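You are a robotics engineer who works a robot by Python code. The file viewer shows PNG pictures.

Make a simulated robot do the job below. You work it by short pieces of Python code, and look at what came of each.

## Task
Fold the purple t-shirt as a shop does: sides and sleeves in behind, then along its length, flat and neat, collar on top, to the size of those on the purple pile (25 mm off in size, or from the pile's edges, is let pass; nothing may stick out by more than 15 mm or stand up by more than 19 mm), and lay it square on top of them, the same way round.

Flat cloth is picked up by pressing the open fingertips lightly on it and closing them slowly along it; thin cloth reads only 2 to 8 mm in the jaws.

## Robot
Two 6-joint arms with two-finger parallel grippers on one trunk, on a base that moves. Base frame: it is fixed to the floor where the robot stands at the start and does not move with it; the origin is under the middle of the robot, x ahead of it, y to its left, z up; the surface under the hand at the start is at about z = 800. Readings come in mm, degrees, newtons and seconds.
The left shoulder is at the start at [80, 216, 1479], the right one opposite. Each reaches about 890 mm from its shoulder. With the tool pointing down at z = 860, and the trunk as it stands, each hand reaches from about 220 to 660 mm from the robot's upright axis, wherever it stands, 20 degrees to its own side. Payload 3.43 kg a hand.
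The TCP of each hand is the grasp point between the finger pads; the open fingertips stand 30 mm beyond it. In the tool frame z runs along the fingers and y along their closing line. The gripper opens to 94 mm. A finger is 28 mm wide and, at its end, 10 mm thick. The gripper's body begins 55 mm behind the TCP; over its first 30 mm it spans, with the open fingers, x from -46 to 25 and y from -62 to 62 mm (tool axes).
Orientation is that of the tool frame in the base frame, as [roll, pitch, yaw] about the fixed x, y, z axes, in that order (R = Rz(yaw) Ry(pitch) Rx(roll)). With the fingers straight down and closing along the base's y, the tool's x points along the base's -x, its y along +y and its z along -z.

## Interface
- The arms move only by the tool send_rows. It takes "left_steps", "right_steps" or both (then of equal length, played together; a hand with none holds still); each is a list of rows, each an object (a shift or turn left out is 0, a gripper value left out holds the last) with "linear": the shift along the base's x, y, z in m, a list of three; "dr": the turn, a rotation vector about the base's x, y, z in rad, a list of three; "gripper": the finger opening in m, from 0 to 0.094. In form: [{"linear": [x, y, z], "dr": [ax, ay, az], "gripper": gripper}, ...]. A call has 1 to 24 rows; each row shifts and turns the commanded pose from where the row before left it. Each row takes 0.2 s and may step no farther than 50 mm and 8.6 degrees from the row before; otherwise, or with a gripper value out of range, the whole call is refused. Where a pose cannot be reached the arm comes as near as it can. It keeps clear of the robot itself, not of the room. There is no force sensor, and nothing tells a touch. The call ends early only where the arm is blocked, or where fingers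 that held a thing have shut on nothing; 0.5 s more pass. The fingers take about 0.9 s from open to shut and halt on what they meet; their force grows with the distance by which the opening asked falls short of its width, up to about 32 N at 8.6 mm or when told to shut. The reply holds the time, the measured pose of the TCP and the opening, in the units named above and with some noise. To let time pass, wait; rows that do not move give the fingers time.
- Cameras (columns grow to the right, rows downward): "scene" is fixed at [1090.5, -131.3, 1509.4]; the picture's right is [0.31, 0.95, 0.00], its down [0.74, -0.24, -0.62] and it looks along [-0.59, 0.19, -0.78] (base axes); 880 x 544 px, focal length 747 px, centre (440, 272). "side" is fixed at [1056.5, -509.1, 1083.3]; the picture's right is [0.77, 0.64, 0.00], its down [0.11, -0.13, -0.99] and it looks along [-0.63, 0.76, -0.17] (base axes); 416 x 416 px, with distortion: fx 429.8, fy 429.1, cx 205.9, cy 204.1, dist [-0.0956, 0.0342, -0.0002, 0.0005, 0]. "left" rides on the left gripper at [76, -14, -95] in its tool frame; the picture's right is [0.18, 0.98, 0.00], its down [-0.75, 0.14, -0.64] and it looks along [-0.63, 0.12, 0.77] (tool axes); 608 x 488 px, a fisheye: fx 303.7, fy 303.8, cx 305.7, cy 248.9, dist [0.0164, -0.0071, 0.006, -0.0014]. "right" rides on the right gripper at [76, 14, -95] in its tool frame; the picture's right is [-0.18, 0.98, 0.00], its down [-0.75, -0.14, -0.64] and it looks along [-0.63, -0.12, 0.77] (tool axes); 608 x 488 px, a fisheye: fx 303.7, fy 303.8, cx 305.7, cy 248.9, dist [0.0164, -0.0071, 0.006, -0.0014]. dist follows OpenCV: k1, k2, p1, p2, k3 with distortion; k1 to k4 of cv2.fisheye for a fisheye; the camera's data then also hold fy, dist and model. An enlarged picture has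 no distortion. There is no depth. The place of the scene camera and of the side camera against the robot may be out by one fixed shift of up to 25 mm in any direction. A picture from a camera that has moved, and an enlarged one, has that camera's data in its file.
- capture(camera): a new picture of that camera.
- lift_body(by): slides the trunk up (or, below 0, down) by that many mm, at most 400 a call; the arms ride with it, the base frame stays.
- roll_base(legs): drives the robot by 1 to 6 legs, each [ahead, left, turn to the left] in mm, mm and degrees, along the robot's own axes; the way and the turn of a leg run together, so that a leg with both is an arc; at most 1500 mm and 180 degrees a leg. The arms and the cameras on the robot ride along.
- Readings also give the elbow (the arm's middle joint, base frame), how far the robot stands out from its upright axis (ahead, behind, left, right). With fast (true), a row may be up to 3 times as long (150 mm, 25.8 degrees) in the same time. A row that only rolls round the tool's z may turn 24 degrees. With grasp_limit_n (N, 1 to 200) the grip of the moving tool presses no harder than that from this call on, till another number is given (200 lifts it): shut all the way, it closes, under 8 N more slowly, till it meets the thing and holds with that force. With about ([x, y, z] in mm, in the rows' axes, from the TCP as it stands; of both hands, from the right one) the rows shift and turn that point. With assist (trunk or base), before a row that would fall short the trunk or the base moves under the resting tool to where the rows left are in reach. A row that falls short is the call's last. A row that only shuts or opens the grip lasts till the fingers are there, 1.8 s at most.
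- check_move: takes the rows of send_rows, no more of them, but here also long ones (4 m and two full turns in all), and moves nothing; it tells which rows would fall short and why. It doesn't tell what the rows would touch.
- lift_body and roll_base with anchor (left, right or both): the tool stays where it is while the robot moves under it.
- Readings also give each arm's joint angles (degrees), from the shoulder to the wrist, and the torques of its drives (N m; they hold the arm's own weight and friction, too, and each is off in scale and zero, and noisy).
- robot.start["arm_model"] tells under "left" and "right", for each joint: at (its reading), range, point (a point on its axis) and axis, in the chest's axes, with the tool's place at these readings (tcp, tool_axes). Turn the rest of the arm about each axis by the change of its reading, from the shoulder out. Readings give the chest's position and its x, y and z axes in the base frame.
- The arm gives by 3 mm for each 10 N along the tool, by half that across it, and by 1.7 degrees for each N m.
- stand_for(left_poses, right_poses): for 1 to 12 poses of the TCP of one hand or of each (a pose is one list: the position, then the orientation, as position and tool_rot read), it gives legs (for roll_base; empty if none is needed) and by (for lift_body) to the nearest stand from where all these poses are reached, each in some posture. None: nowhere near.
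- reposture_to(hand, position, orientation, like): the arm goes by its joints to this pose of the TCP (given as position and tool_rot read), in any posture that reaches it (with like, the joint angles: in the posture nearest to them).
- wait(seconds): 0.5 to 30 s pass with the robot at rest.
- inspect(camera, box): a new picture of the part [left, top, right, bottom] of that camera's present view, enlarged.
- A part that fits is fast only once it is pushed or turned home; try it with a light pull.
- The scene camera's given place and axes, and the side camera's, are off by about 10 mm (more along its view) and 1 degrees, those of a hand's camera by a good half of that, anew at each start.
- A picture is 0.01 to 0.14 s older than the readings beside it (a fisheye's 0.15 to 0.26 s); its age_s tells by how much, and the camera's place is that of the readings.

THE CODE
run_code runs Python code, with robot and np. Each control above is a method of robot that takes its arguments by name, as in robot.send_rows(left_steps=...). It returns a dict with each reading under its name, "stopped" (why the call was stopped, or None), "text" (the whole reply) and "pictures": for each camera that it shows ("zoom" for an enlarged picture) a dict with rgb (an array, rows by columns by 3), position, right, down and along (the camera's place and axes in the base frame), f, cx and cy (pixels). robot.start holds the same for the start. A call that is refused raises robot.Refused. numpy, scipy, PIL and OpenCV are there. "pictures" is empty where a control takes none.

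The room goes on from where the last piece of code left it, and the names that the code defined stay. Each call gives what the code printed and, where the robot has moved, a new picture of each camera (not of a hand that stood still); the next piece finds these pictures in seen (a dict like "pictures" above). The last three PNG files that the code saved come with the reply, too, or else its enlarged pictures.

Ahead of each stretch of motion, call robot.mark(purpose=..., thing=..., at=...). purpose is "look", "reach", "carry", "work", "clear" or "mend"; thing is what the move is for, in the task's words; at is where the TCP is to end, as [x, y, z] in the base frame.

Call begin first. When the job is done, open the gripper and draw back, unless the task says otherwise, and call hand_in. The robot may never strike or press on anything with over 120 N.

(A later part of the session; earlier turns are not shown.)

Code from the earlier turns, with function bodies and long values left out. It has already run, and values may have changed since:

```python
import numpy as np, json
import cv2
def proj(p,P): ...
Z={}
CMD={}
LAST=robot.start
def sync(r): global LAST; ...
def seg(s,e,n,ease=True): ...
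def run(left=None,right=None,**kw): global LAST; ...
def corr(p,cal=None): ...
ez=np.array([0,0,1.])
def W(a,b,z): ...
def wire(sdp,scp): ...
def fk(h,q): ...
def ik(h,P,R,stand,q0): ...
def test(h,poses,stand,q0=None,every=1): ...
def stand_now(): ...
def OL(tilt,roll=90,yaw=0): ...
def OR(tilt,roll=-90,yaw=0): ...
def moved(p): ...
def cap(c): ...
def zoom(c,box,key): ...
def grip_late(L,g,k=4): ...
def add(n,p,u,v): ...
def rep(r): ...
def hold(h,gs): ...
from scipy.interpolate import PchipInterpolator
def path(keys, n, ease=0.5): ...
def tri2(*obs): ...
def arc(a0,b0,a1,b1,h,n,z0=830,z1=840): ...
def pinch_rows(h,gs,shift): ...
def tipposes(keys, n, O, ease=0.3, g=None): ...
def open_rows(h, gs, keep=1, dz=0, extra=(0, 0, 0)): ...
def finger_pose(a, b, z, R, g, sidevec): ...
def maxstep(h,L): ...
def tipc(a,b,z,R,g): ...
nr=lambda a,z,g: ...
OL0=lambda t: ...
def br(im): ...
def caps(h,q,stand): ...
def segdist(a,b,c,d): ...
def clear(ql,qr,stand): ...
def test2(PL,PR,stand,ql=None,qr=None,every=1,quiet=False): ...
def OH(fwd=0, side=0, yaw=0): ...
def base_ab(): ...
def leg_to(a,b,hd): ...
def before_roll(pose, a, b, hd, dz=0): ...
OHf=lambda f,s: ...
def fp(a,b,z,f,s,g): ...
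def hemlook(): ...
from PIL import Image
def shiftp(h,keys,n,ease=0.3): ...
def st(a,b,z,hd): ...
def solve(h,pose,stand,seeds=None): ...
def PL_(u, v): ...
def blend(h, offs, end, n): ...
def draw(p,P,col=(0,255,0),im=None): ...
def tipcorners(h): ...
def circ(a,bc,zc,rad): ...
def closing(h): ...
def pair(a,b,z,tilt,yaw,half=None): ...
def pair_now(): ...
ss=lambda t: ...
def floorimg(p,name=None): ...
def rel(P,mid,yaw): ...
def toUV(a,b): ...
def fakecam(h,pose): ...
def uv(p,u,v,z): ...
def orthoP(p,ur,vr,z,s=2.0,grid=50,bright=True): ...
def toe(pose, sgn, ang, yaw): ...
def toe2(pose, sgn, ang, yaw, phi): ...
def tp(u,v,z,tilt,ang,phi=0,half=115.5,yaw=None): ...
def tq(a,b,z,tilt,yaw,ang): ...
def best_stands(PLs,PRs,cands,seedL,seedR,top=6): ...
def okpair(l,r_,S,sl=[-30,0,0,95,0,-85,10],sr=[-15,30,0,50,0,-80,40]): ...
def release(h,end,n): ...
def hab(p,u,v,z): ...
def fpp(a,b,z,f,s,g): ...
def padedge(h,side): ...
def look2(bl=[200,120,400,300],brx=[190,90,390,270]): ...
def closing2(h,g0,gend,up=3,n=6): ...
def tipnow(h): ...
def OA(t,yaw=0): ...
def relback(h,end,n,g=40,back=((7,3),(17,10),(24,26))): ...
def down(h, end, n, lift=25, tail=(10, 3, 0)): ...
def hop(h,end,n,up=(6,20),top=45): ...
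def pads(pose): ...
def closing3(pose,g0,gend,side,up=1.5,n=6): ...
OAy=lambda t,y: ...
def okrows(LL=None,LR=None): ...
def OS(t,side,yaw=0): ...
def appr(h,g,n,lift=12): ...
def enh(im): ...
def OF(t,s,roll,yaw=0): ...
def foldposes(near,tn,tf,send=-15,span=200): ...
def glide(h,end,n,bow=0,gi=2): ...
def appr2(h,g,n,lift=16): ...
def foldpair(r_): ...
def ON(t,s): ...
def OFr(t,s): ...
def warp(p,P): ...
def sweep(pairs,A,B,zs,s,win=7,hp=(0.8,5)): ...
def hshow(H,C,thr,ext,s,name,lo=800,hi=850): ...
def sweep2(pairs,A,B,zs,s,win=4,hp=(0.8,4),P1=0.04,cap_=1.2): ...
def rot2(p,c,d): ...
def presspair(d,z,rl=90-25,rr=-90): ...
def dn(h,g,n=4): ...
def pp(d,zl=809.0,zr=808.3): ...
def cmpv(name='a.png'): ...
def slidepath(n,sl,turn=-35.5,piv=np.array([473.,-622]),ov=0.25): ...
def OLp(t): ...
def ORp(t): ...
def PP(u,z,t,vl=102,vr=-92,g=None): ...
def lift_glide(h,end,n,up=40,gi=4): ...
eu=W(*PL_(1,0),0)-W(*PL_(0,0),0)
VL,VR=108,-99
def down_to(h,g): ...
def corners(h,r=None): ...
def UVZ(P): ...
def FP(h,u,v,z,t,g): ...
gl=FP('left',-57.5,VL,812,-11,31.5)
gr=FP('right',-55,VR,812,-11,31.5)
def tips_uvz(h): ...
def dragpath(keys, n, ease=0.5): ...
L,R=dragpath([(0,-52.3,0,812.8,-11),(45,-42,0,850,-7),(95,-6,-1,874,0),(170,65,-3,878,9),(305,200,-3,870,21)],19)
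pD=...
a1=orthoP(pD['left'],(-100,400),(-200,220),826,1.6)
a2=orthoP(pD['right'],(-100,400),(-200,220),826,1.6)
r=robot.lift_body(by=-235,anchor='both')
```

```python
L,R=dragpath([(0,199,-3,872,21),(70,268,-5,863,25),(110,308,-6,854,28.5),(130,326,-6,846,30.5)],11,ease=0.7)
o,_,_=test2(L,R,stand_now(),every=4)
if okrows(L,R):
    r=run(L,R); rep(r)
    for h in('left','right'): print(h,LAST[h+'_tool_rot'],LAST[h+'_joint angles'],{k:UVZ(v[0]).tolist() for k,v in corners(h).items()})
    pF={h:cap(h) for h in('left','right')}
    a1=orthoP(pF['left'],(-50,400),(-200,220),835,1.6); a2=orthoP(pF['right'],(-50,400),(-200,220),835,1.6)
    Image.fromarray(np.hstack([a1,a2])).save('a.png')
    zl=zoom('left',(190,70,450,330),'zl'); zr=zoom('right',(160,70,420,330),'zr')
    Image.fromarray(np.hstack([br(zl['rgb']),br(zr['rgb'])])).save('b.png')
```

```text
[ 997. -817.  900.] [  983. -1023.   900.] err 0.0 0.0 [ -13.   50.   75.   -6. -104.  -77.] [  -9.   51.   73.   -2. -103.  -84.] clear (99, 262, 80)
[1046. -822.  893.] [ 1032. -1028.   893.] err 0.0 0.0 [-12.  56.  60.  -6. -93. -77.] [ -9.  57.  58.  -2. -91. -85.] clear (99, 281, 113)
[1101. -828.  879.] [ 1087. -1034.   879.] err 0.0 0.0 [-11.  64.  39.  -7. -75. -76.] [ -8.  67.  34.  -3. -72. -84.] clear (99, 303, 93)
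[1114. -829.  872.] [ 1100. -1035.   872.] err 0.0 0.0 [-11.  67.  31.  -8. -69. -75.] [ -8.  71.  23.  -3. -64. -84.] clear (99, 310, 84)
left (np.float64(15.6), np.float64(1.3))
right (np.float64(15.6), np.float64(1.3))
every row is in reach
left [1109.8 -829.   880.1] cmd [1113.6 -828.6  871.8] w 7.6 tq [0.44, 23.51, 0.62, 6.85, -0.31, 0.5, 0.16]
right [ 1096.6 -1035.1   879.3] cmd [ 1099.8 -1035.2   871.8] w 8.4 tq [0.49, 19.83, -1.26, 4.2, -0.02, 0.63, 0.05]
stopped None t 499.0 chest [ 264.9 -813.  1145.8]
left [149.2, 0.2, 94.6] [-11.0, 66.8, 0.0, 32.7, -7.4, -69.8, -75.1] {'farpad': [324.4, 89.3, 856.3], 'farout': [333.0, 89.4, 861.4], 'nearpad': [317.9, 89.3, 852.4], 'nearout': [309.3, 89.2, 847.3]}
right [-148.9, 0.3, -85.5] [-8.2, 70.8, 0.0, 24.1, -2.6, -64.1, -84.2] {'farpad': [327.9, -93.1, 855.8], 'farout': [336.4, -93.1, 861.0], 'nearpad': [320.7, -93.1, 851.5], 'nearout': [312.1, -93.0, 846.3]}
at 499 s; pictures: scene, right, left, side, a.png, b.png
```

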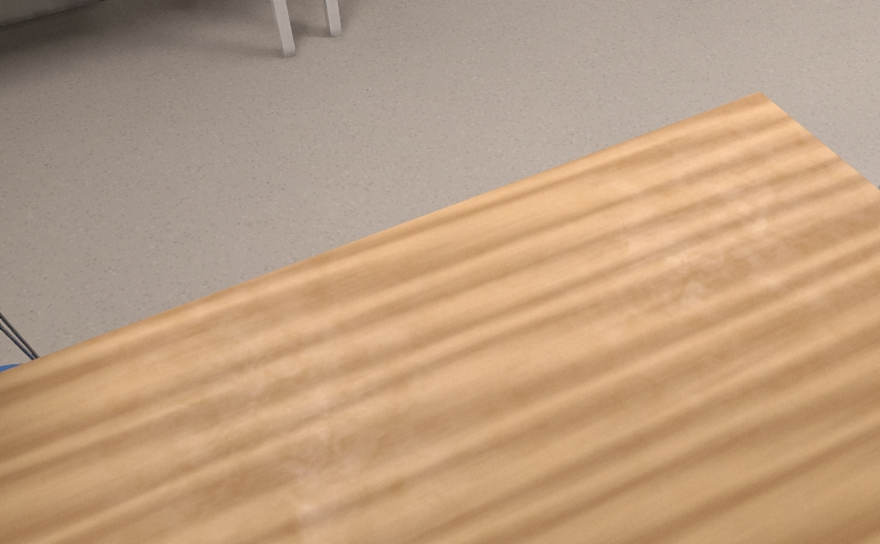

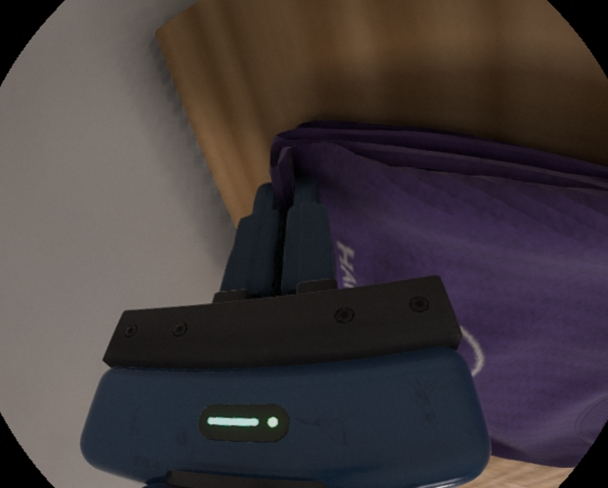

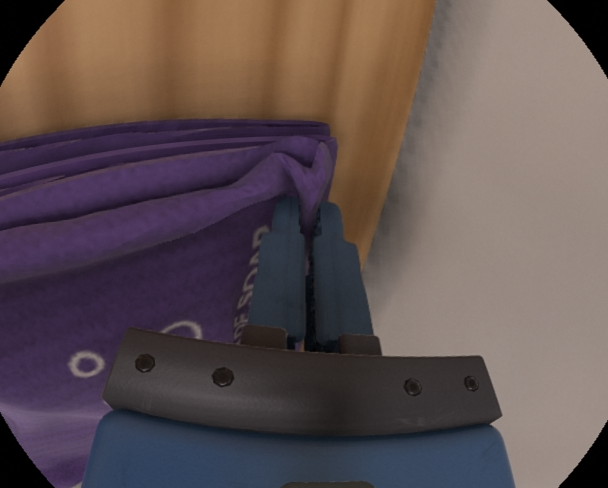

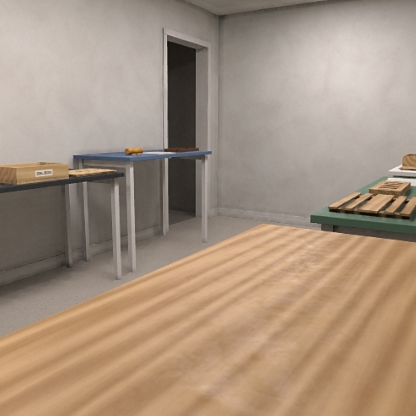

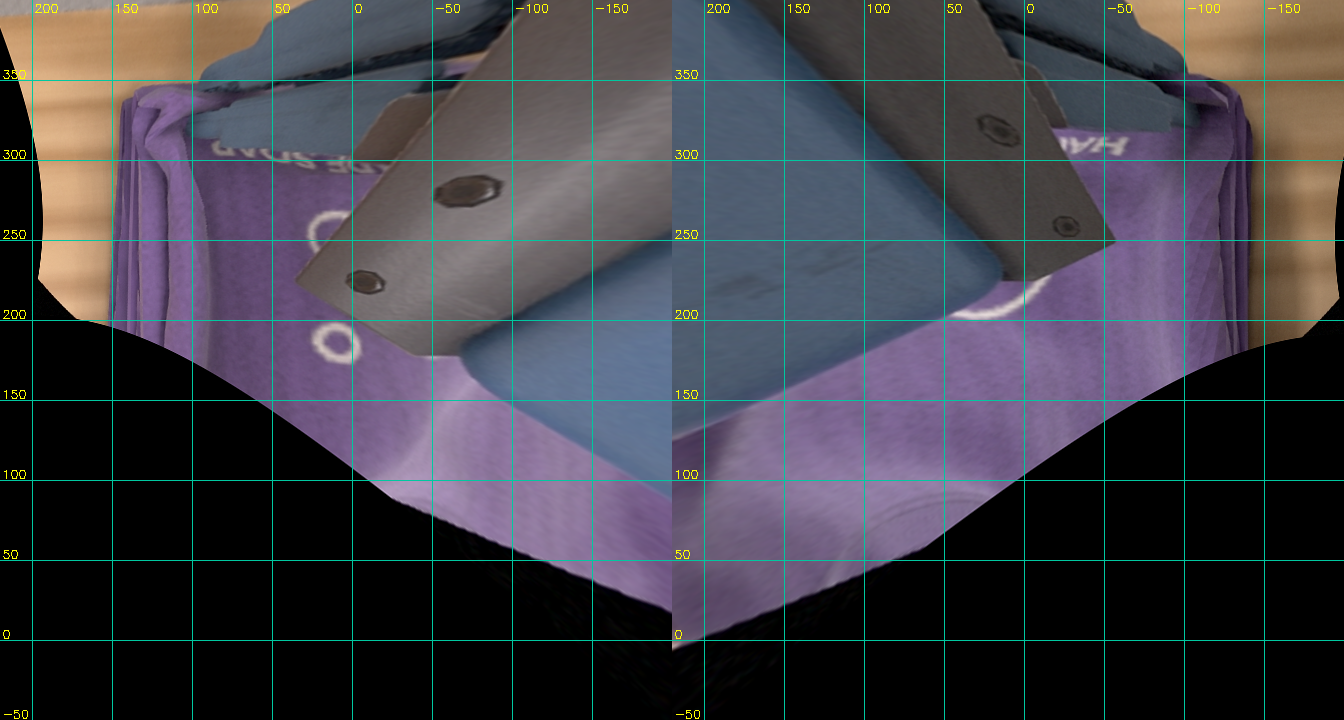

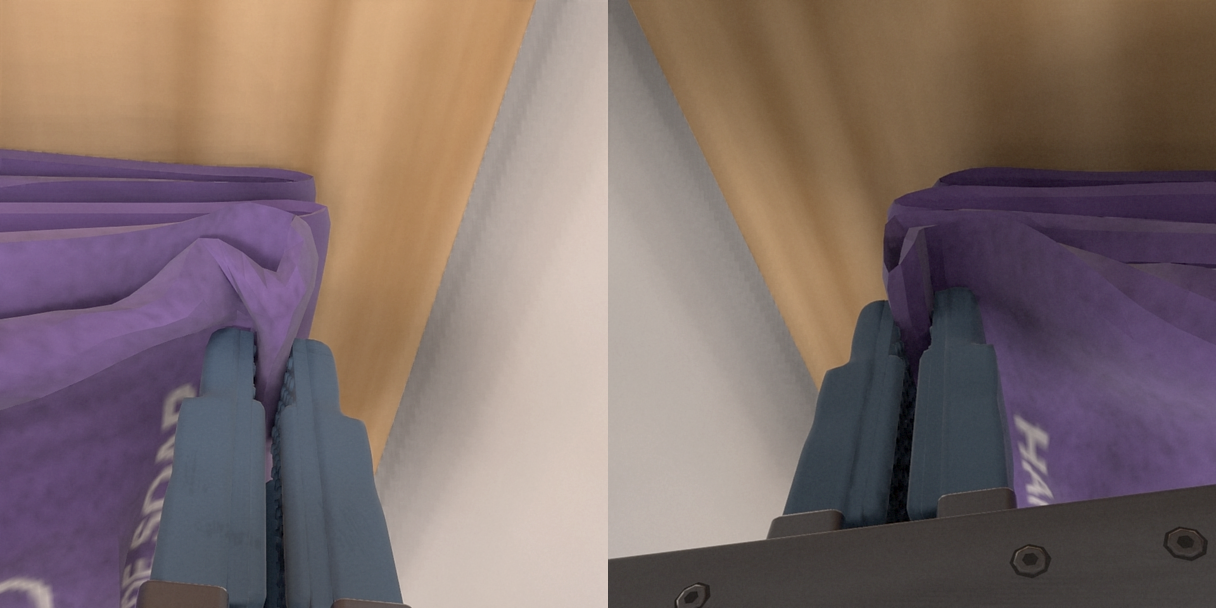

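```python
VL2,VR2=VL-6,VR-6
def NO(h,u,v,z,t,g):
    # pose with the outer corner of the near finger at (u,v,z)
    R=OLp(t) if h=='left' else ORp(t); p=finger_pose(*PL_(u,v),z,R,g+20,-eu); return (p[0],p[1],None)
gs=[16,25,34,42,None,None]; ga=[8,11,19,28,36,42]; ts=[31.5,32.5,33.5,34.5,35.5,36.5]
L=[NO('left',312,VL2,845.5,t,g)[:2]+(c,) for g,c,t in zip(ga,gs,ts)]; R=[NO('right',313.5,VR2,845,t,g)[:2]+(c,) for g,c,t in zip(ga,gs,ts)]
o,_,_=test2(L,R,stand_now(),every=2)
robot.mark(purpose='clear',thing='purple t-shirt',at=L[-1][0].round().tolist())
if okrows(L,R):
    r=run(L,R); rep(r)
    for h in('left','right'): print(h,LAST[h+'_tool_rot'],LAST[h+'_joint angles'],{k:UVZ(v[0]).tolist() for k,v in corners(h).items()})
    pG={h:cap(h) for h in('left','right')}
    zl=zoom('left',(190,70,450,330),'zl'); zr=zoom('right',(160,70,420,330),'zr')
    Image.fromarray(np.hstack([br(zl['rgb']),br(zr['rgb'])])).save('b.png')
```

```text
[1112. -829.  878.] [ 1098. -1035.   878.] err 0.0 0.0 [-11.  68.  31.  -8. -68. -75.] [ -8.  71.  24.  -3. -64. -84.] clear (99, 311, 89)
[1116. -829.  881.] [ 1101. -1035.   881.] err 0.0 0.0 [-11.  66.  33.  -8. -67. -75.] [ -8.  69.  28.  -3. -63. -84.] clear (99, 308, 89)
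[1121. -829.  886.] [ 1107. -1036.   886.] err 0.0 0.0 [-11.  66.  33.  -9. -65. -75.] [ -8.  69.  28.  -4. -62. -84.] clear (99, 308, 92)
[1123. -829.  888.] [ 1108. -1036.   888.] err 0.0 0.0 [-11.  66.  34.  -9. -65. -75.] [ -8.  68.  30.  -4. -61. -84.] clear (99, 307, 92)
left (np.float64(6.7), np.float64(1.0))
right (np.float64(6.4), np.float64(1.0))
every row is in reach
left [1121.9 -829.4  890.3] cmd [1123.1 -829.3  888.1] w 42.2 tq [-0.36, 28.77, 0.63, 8.7, -0.34, 0.77, 0.15]
right [ 1106.9 -1036.2   889.7] cmd [ 1108.3 -1035.8   887.6] w 41.4 tq [-0.21, 22.89, -1.24, 5.76, 0.04, 0.7, 0.08]
stopped None t 500.8 chest [ 267.8 -813.4 1145.6]
left [143.4, -0.1, 94.6] [-11.3, 63.9, 0.0, 39.0, -9.3, -67.5, -74.8] {'farpad': [352.7, 90.1, 878.8], 'farout': [360.8, 90.1, 884.7], 'nearpad': [318.8, 90.0, 853.6], 'nearout': [310.8, 89.9, 847.7]}
right [-143.2, 0.0, -85.6] [-8.3, 65.9, 0.0, 34.5, -3.5, -63.9, -84.2] {'farpad': [353.7, -93.5, 878.1], 'farout': [361.7, -93.5, 884.1], 'nearpad': [320.5, -93.5, 853.3], 'nearout': [312.5, -93.5, 847.3]}
at 501 s; pictures: scene, right, left, side, b.png
```

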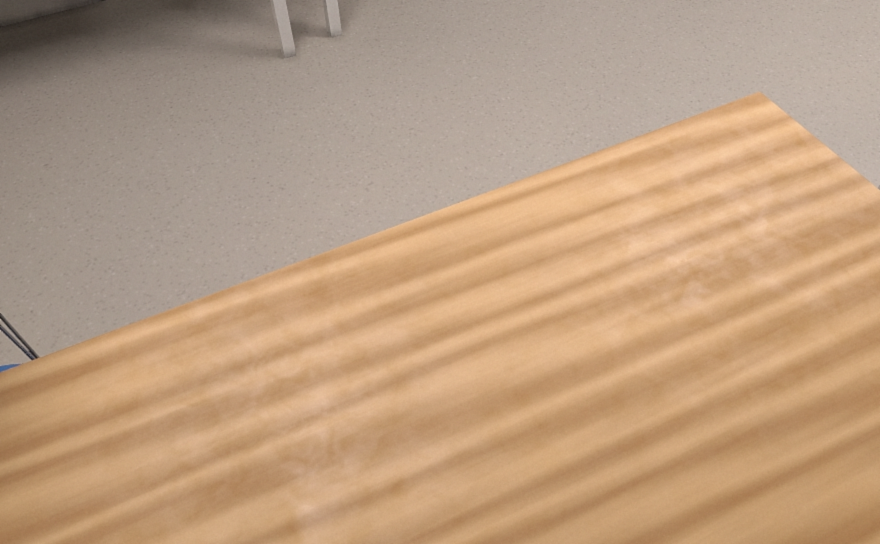

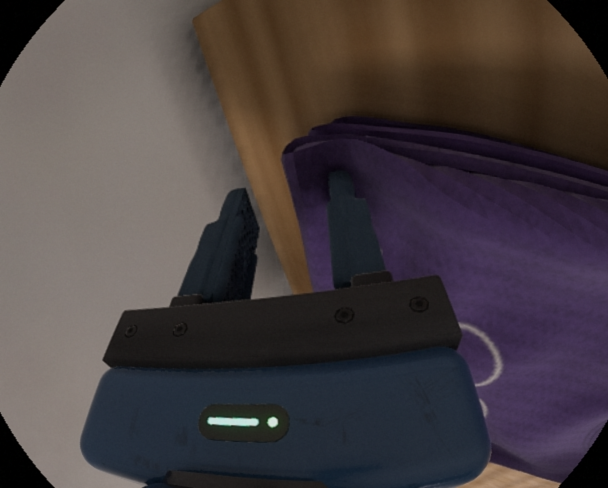

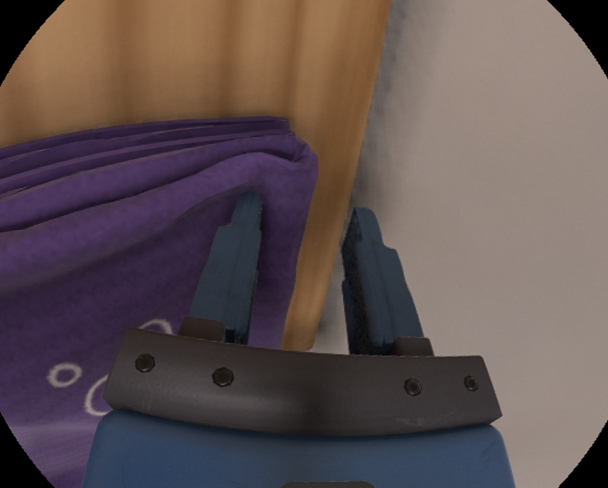

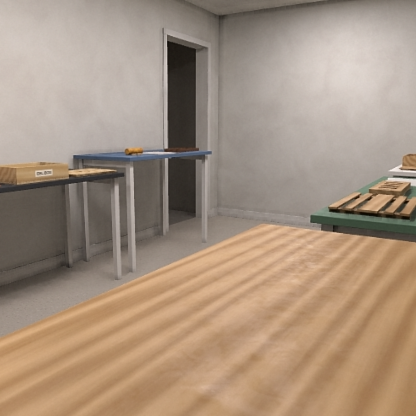

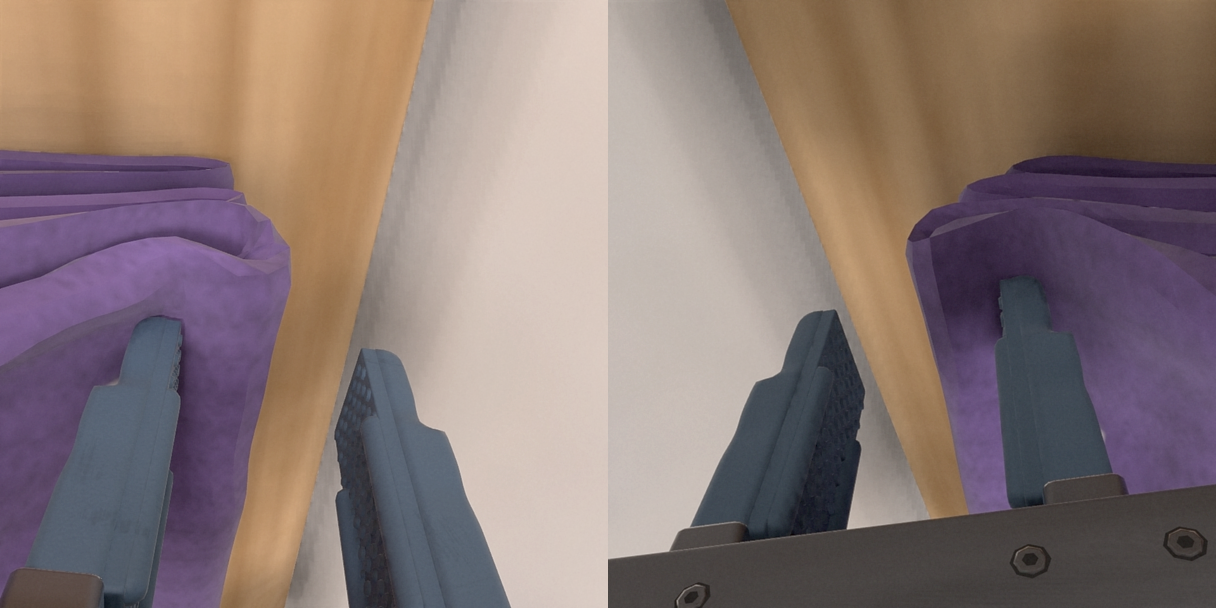

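```python
print('nose L',[uv(Z['zl'],*p,850) for p in[(290,250),(280,330),(255,450),(225,600)]],'pile',uv(Z['zl'],243,195,826),uv(Z['zl'],230,165,808))
print('nose R',[uv(Z['zr'],*p,850) for p in[(298,245),(315,340),(340,440),(358,515)]],'pile',uv(Z['zr'],355,190,826),uv(Z['zr'],404,168,808))
def path2(keys,n,ease=0.6,g=None):
    K=np.array(keys,float); t=np.arange(1,n+1)/n; t=(1-ease)*t+ease*(3*t*t-2*t**3)
    S=PchipInterpolator((K[:,0]-K[0,0])/(K[-1,0]-K[0,0]),K[:,1:],axis=0)(t); L=[];R=[]
    for u,dv,z,ti in S:
        L.append(tipc(*PL_(u-0.7,VL2+dv),z,OLp(ti),None)); R.append(tipc(*PL_(u+0.7,VR2-dv),z,ORp(ti),None))
    return L,R
print(tips_uvz('left'),tips_uvz('right'))
L,R=path2([(0,337.7,0,863.8,36.5),(25,331,0,888,36.5),(90,280,0,922,34)],6)
o,_,_=test2(L,R,stand_now(),every=2)
robot.mark(purpose='clear',thing='purple t-shirt',at=L[-1][0].round().tolist())
if okrows(L,R):
    r=run(L,R); rep(r)
    pH={h:cap(h) for h in('left','right')}
    a1=orthoP(pH['left'],(-50,400),(-200,220),850,1.6); a2=orthoP(pH['right'],(-50,400),(-200,220),850,1.6)
    Image.fromarray(np.hstack([a1,a2])).save('a.png')
```

```text
nose L [[351.0, 126.0], [353.0, 102.0], [353.0, 56.0], [355.0, -32.0]] pile [352.0, 131.0] [360.0, 133.0]
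nose R [[354.0, -122.0], [357.0, -90.0], [358.0, -47.0], [359.0, -4.0]] pile [350.0, -129.0] [345.0, -129.0]
[336.9 102.  863.9] [ 338.4 -105.   863.4]
[1121. -829.  899.] [ 1106. -1036.   899.] err 0.0 0.0 [-11.  65.  39.  -9. -68. -75.] [ -8.  66.  36.  -4. -66. -84.] clear (99, 303, 103)
[1106. -828.  926.] [ 1092. -1035.   926.] err 0.0 0.0 [-12.  62.  49.  -9. -76. -76.] [ -8.  63.  47.  -3. -74. -85.] clear (99, 297, 131)
[1077. -826.  944.] [ 1063. -1032.   944.] err 0.0 0.0 [-12.  59.  61.  -8. -86. -77.] [ -8.  59.  59.  -3. -84. -85.] clear (99, 287, 128)
[1067. -825.  947.] [ 1052. -1031.   947.] err 0.0 0.0 [-12.  57.  64.  -8. -89. -77.] [ -9.  58.  63.  -3. -87. -85.] clear (99, 284, 121)
left (np.float64(18.0), np.float64(0.9))
right (np.float64(18.0), np.float64(0.9))
every row is in reach
left [1066.7 -824.7  944.8] cmd [1066.7 -824.9  946.9] w 42.2 tq [-1.29, 29.75, 0.67, 9.03, -0.21, 0.58, 0.15]
right [ 1052.4 -1032.    945.1] cmd [ 1051.9 -1031.4   946.9] w 41.8 tq [-0.36, 24.4, -1.29, 6.44, 0.05, 0.65, 0.08]
stopped None t 502.6 chest [ 270.  -813.6 1145.6]
at 503 s; pictures: scene, right, left, side, a.png
```

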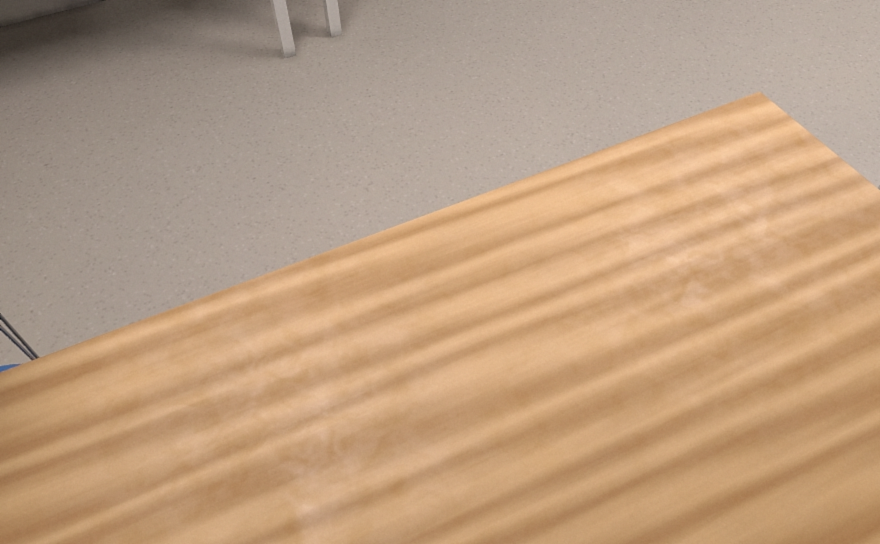

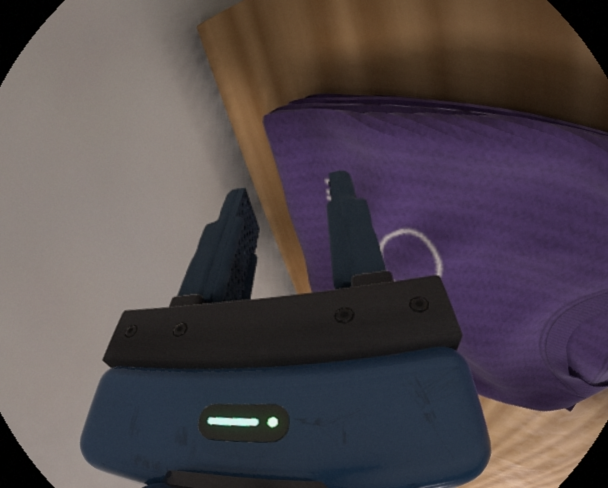

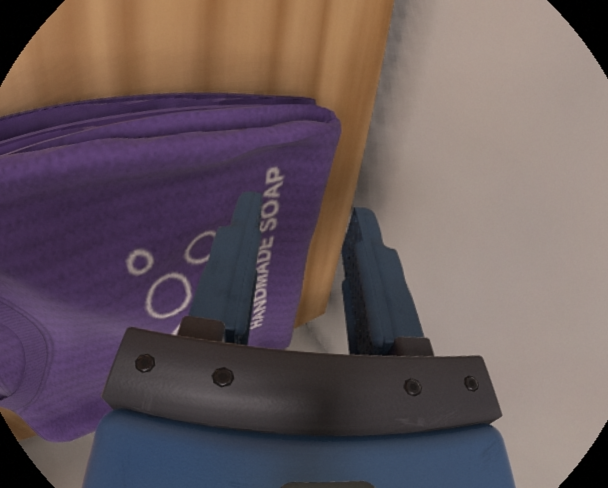

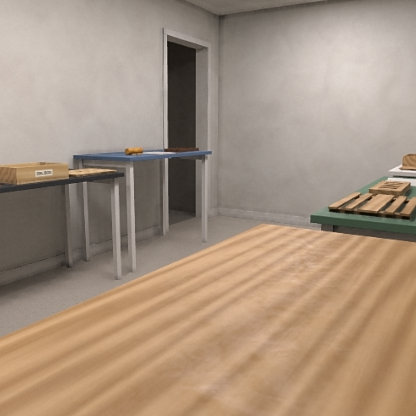

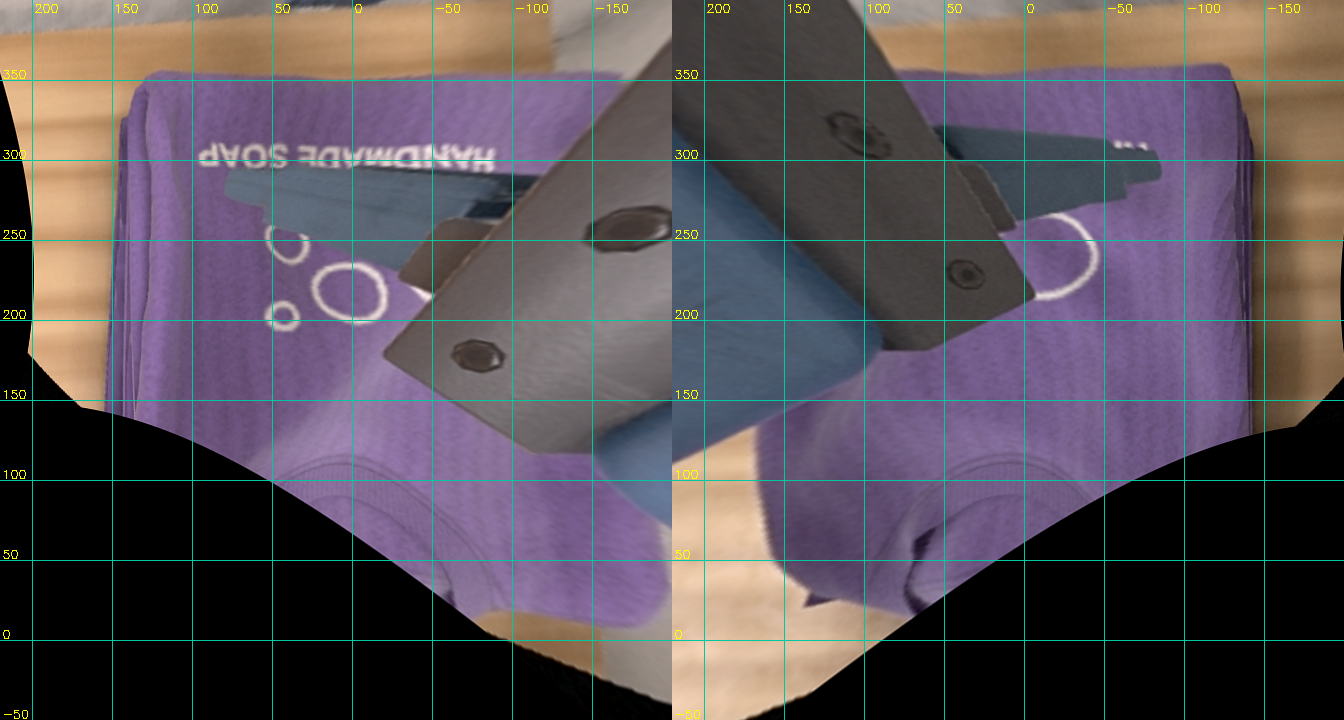

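```python
def zset(h,tagk):
    out=[cap(h)]
    return out[0]
c=stand_now(); S2=(c[0]+ez*245,c[1])
keysR=[(280,922,34),(205,932,18),(135,938,9),(65,942,3)]
PLs=[PP(*k,VL2,VR2)[0] for k in keysR]; PRs=[PP(*k,VL2,VR2)[1] for k in keysR]
o,_,_=test2(PLs,PRs,S2)
if np.max(o,0)[0]<0.5:
    r=robot.lift_body(by=245,anchor='both'); print(r['stopped']); sync(r); rep(r)
    views=[pH]
    robot.mark(purpose='clear',thing='purple t-shirt',at=PLs[-1][0].round().tolist())
    for k in(1,):
        L=[(q,Q,None) for q,Q,_ in seg(CMD['left'],PLs[k],5)]; R=[(q,Q,None) for q,Q,_ in seg(CMD['right'],PRs[k],5)]
        if okrows(L,R):
            r=run(L,R); pI={h:cap(h) for h in('left','right')}
            zI={'left':zoom('left',(30,40,400,410),'t'),'right':zoom('right',(210,40,580,410),'t')}
    a1=orthoP(pI['left'],(-50,400),(-200,220),850,1.6); a2=orthoP(pI['right'],(-50,400),(-200,220),850,1.6)
    Image.fromarray(np.hstack([a1,a2])).save('a.png')
    Image.fromarray(np.hstack([br(zI['left']['rgb']),br(zI['right']['rgb'])])).save('b.png')
```

```text
[1067. -825.  947.] [ 1051. -1031.   947.] err 0.0 0.0 [-13.  50.  35. -11. -52. -71.] [ -9.  51.  33.  -4. -50. -82.] clear (99, 263, 155)
[1000. -820.  961.] [  984. -1026.   961.] err 0.0 0.0 [-13.  44.  53.  -5. -79. -74.] [ -9.  44.  52.  -2. -79. -84.] clear (99, 243, 188)
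[ 935. -815.  968.] [  919. -1021.   968.] err 0.0 0.0 [-14.  37.  68.  -3. -96. -74.] [ -9.  37.  68.  -1. -96. -84.] clear (99, 218, 204)
[ 868. -809.  972.] [  852. -1016.   972.] err 0.0 0.0 [ -15.   30.   82.   -1. -109.  -72.] [ -10.   30.   82.   -0. -109.  -83.] clear (99, 187, 214)
None
left [1067.2 -824.7  945.1] cmd [1067.2 -824.7  945.1] w 42.2 tq [-1.18, 27.97, 0.85, 10.68, -0.2, 0.45, 0.06]
right [ 1052.3 -1031.9   944.4] cmd [ 1052.3 -1031.9   944.4] w 41.8 tq [-0.36, 22.9, -1.27, 7.28, 0.08, 0.53, 0.04]
stopped None t 506.7 chest [ 269.7 -813.7 1388.1]
left (np.float64(17.1), np.float64(4.0))
right (np.float64(17.5), np.float64(4.0))
every row is in reach
at 509 s; pictures: scene, right, left, side, a.png, b.png
```

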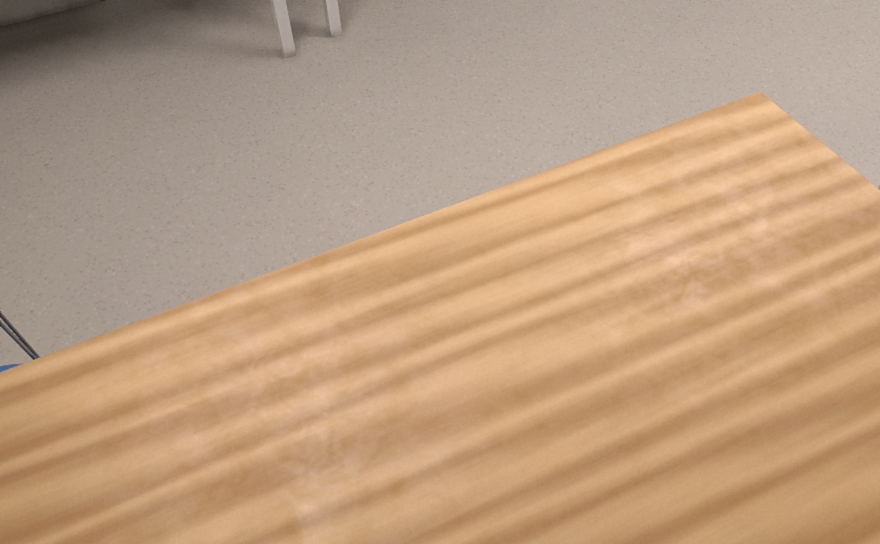

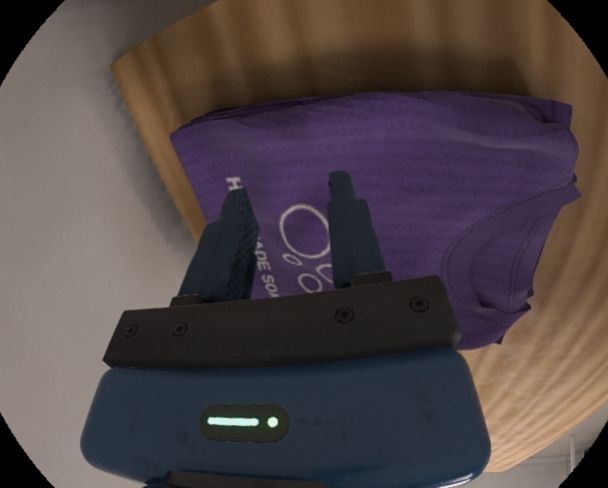

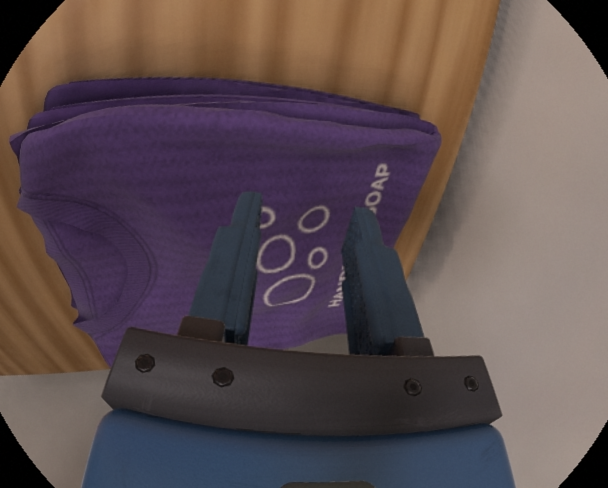

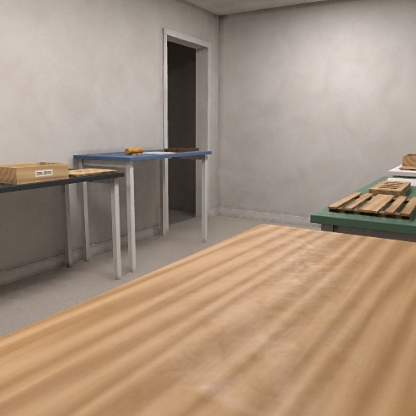

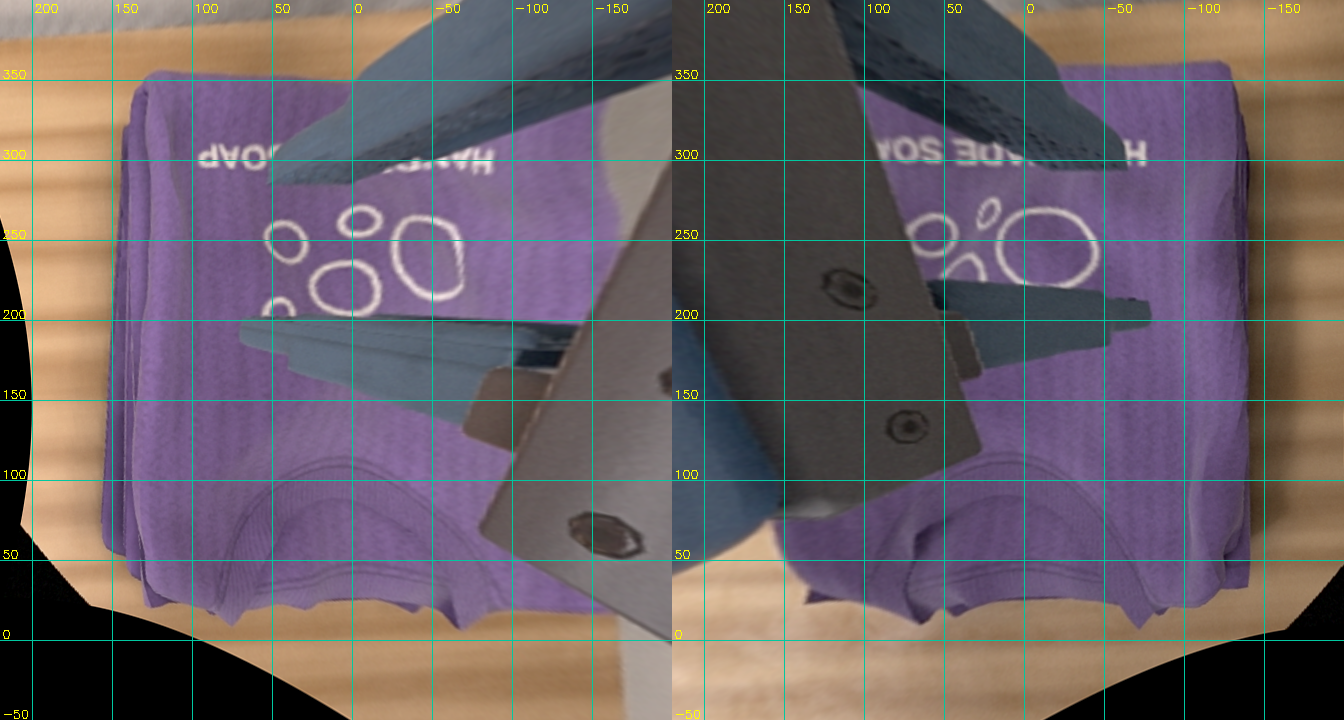

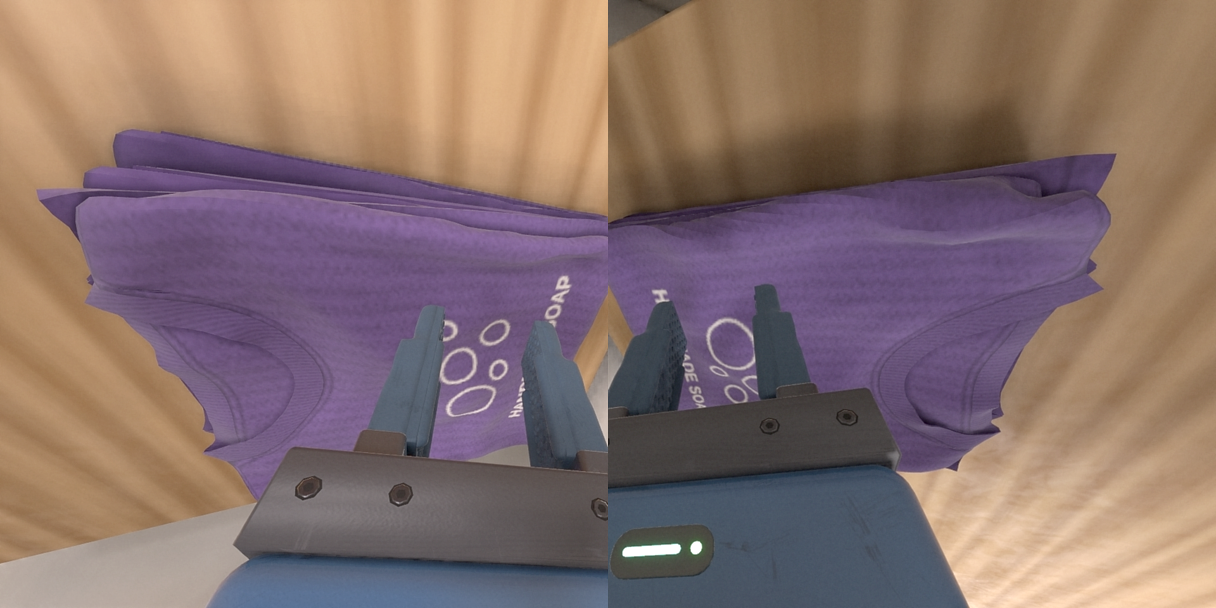

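```python
def tiles(h):
    # enlarged tiles over the pile, for sharper matching
    out=[]
    p=cap(h)
    for (u0,u1) in((-20,130),(110,260),(240,375)):
        v0,v1=(-20,165) if h=='left' else (-160,20)
        P=np.array([W(*PL_(u,v),850) for u in(u0,u1) for v in(v0,v1)])
        x,y,ok=proj(corr(p),P); cx,cy=(x.min()+x.max())/2,(y.min()+y.max())/2; s=max(np.ptp(x),np.ptp(y))/2+8
        box=[max(0,cx-s),max(0,cy-s),min(608,cx+s),min(488,cy+s)]
        out.append(zoom(h,box,'t'))
    return p,out
TI={h:tiles(h) for h in('left','right')}
T_=[TI]
for k in(2,3):
    L=[(q,Q,None) for q,Q,_ in seg(CMD['left'],PLs[k],4)]; R=[(q,Q,None) for q,Q,_ in seg(CMD['right'],PRs[k],4)]
    if okrows(L,R):
        r=run(L,R); T_.append({h:tiles(h) for h in('left','right')})
pK={h:T_[-1][h][0] for h in('left','right')}
a1=orthoP(pK['left'],(-50,400),(-200,220),850,1.6); a2=orthoP(pK['right'],(-50,400),(-200,220),850,1.6)
Image.fromarray(np.hstack([a1,a2])).save('a.png')
def rs(p): return cv2.resize(br(p['rgb']),(600,600))
Image.fromarray(np.hstack([rs(T_[-1]['left'][1][0]),rs(T_[-1]['right'][1][0])])).save('b.png')
```

```text
left (np.float64(19.5), np.float64(2.7))
right (np.float64(19.5), np.float64(2.7))
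every row is in reach
left (np.float64(19.9), np.float64(1.8))
right (np.float64(19.9), np.float64(1.8))
every row is in reach
at 512 s; pictures: scene, right, left, side, a.png, b.png
```

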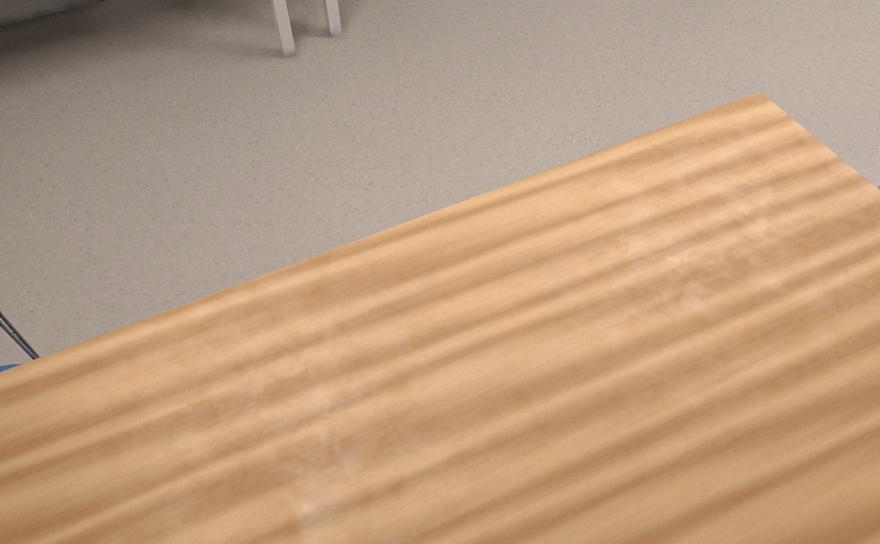

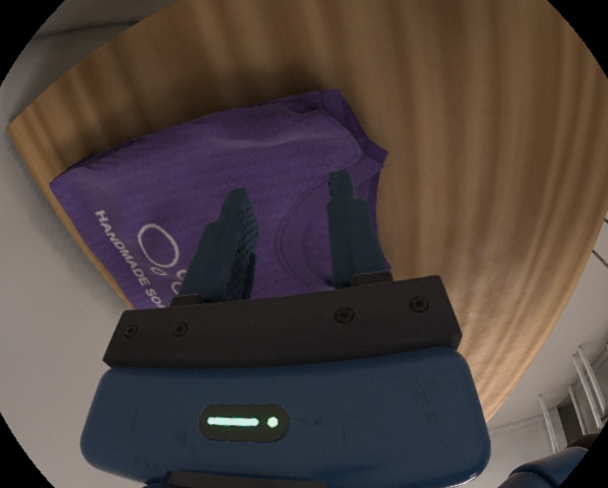

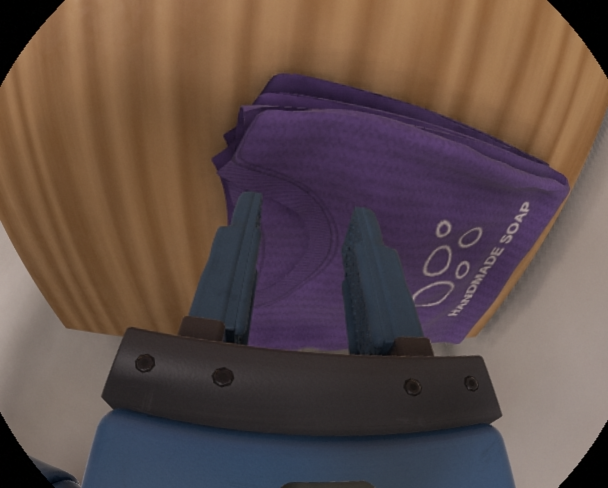

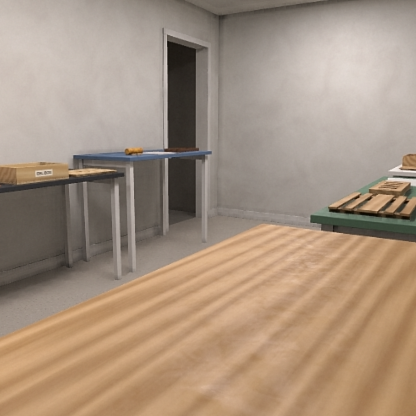

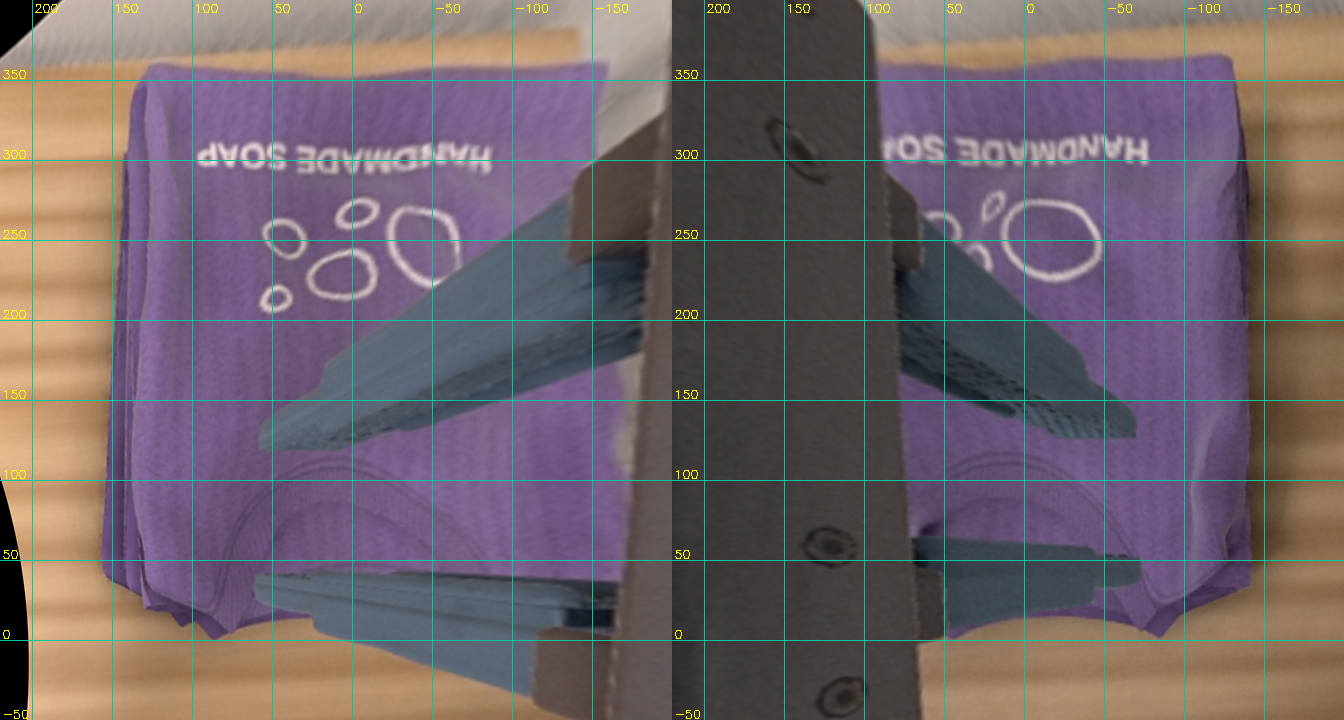

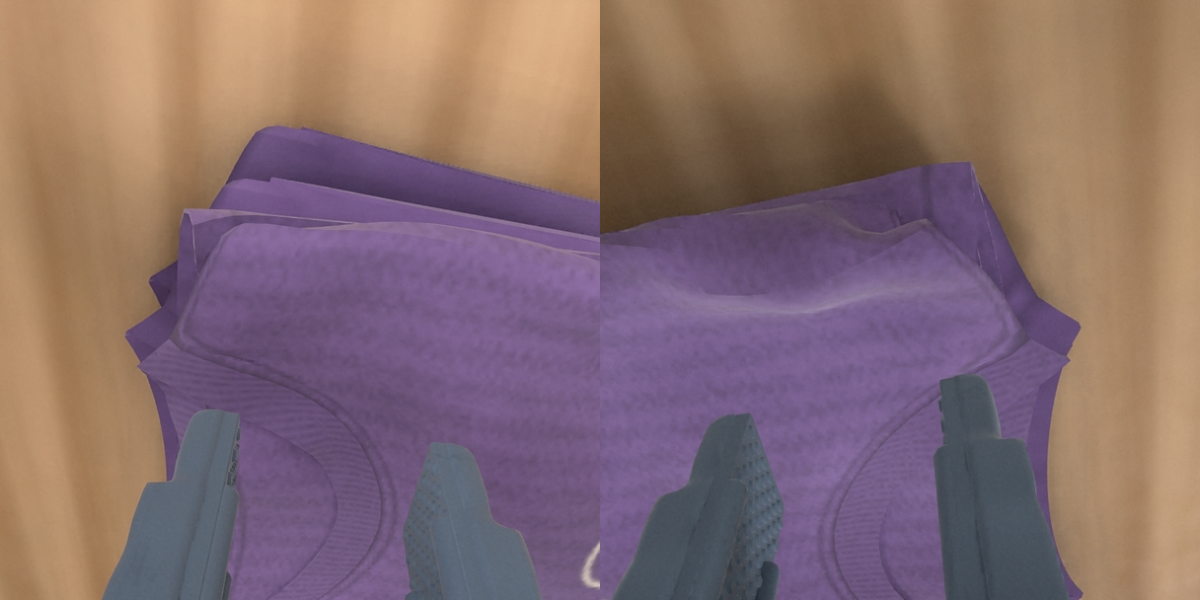

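```python
import time
U,V=np.meshgrid(np.arange(380,-20,-1.),np.arange(170,-160,-1.),indexing='ij'); A,B=PL_(U,V)
zs=np.arange(825,890,1.5)
def prs(h):
    out=[]
    for i in(0,1):
        for j in range(3): out.append((T_[i][h][1][j],T_[i+1][h][1][j]))
    return out
t0=time.time()
HL,CL=sweep2(prs('left')+[(pH['left'],T_[0]['left'][0])],A,B,zs,1.0,P1=0.1)
HR,CR=sweep2(prs('right')+[(pH['right'],T_[0]['right'][0])],A,B,zs,1.0,P1=0.1)
print(time.time()-t0)
hshow(HL,CL,0.05,(380,170),0.5,'a.png',835,885); hshow(HR,CR,0.05,(380,170),0.5,'b.png',835,885)
Image.fromarray(np.hstack([np.array(Image.open('a.png')),np.array(Image.open('b.png'))])).save('a.png')
```

```text
9.946596384048462
at 512 s; pictures: b.png, a.png
```

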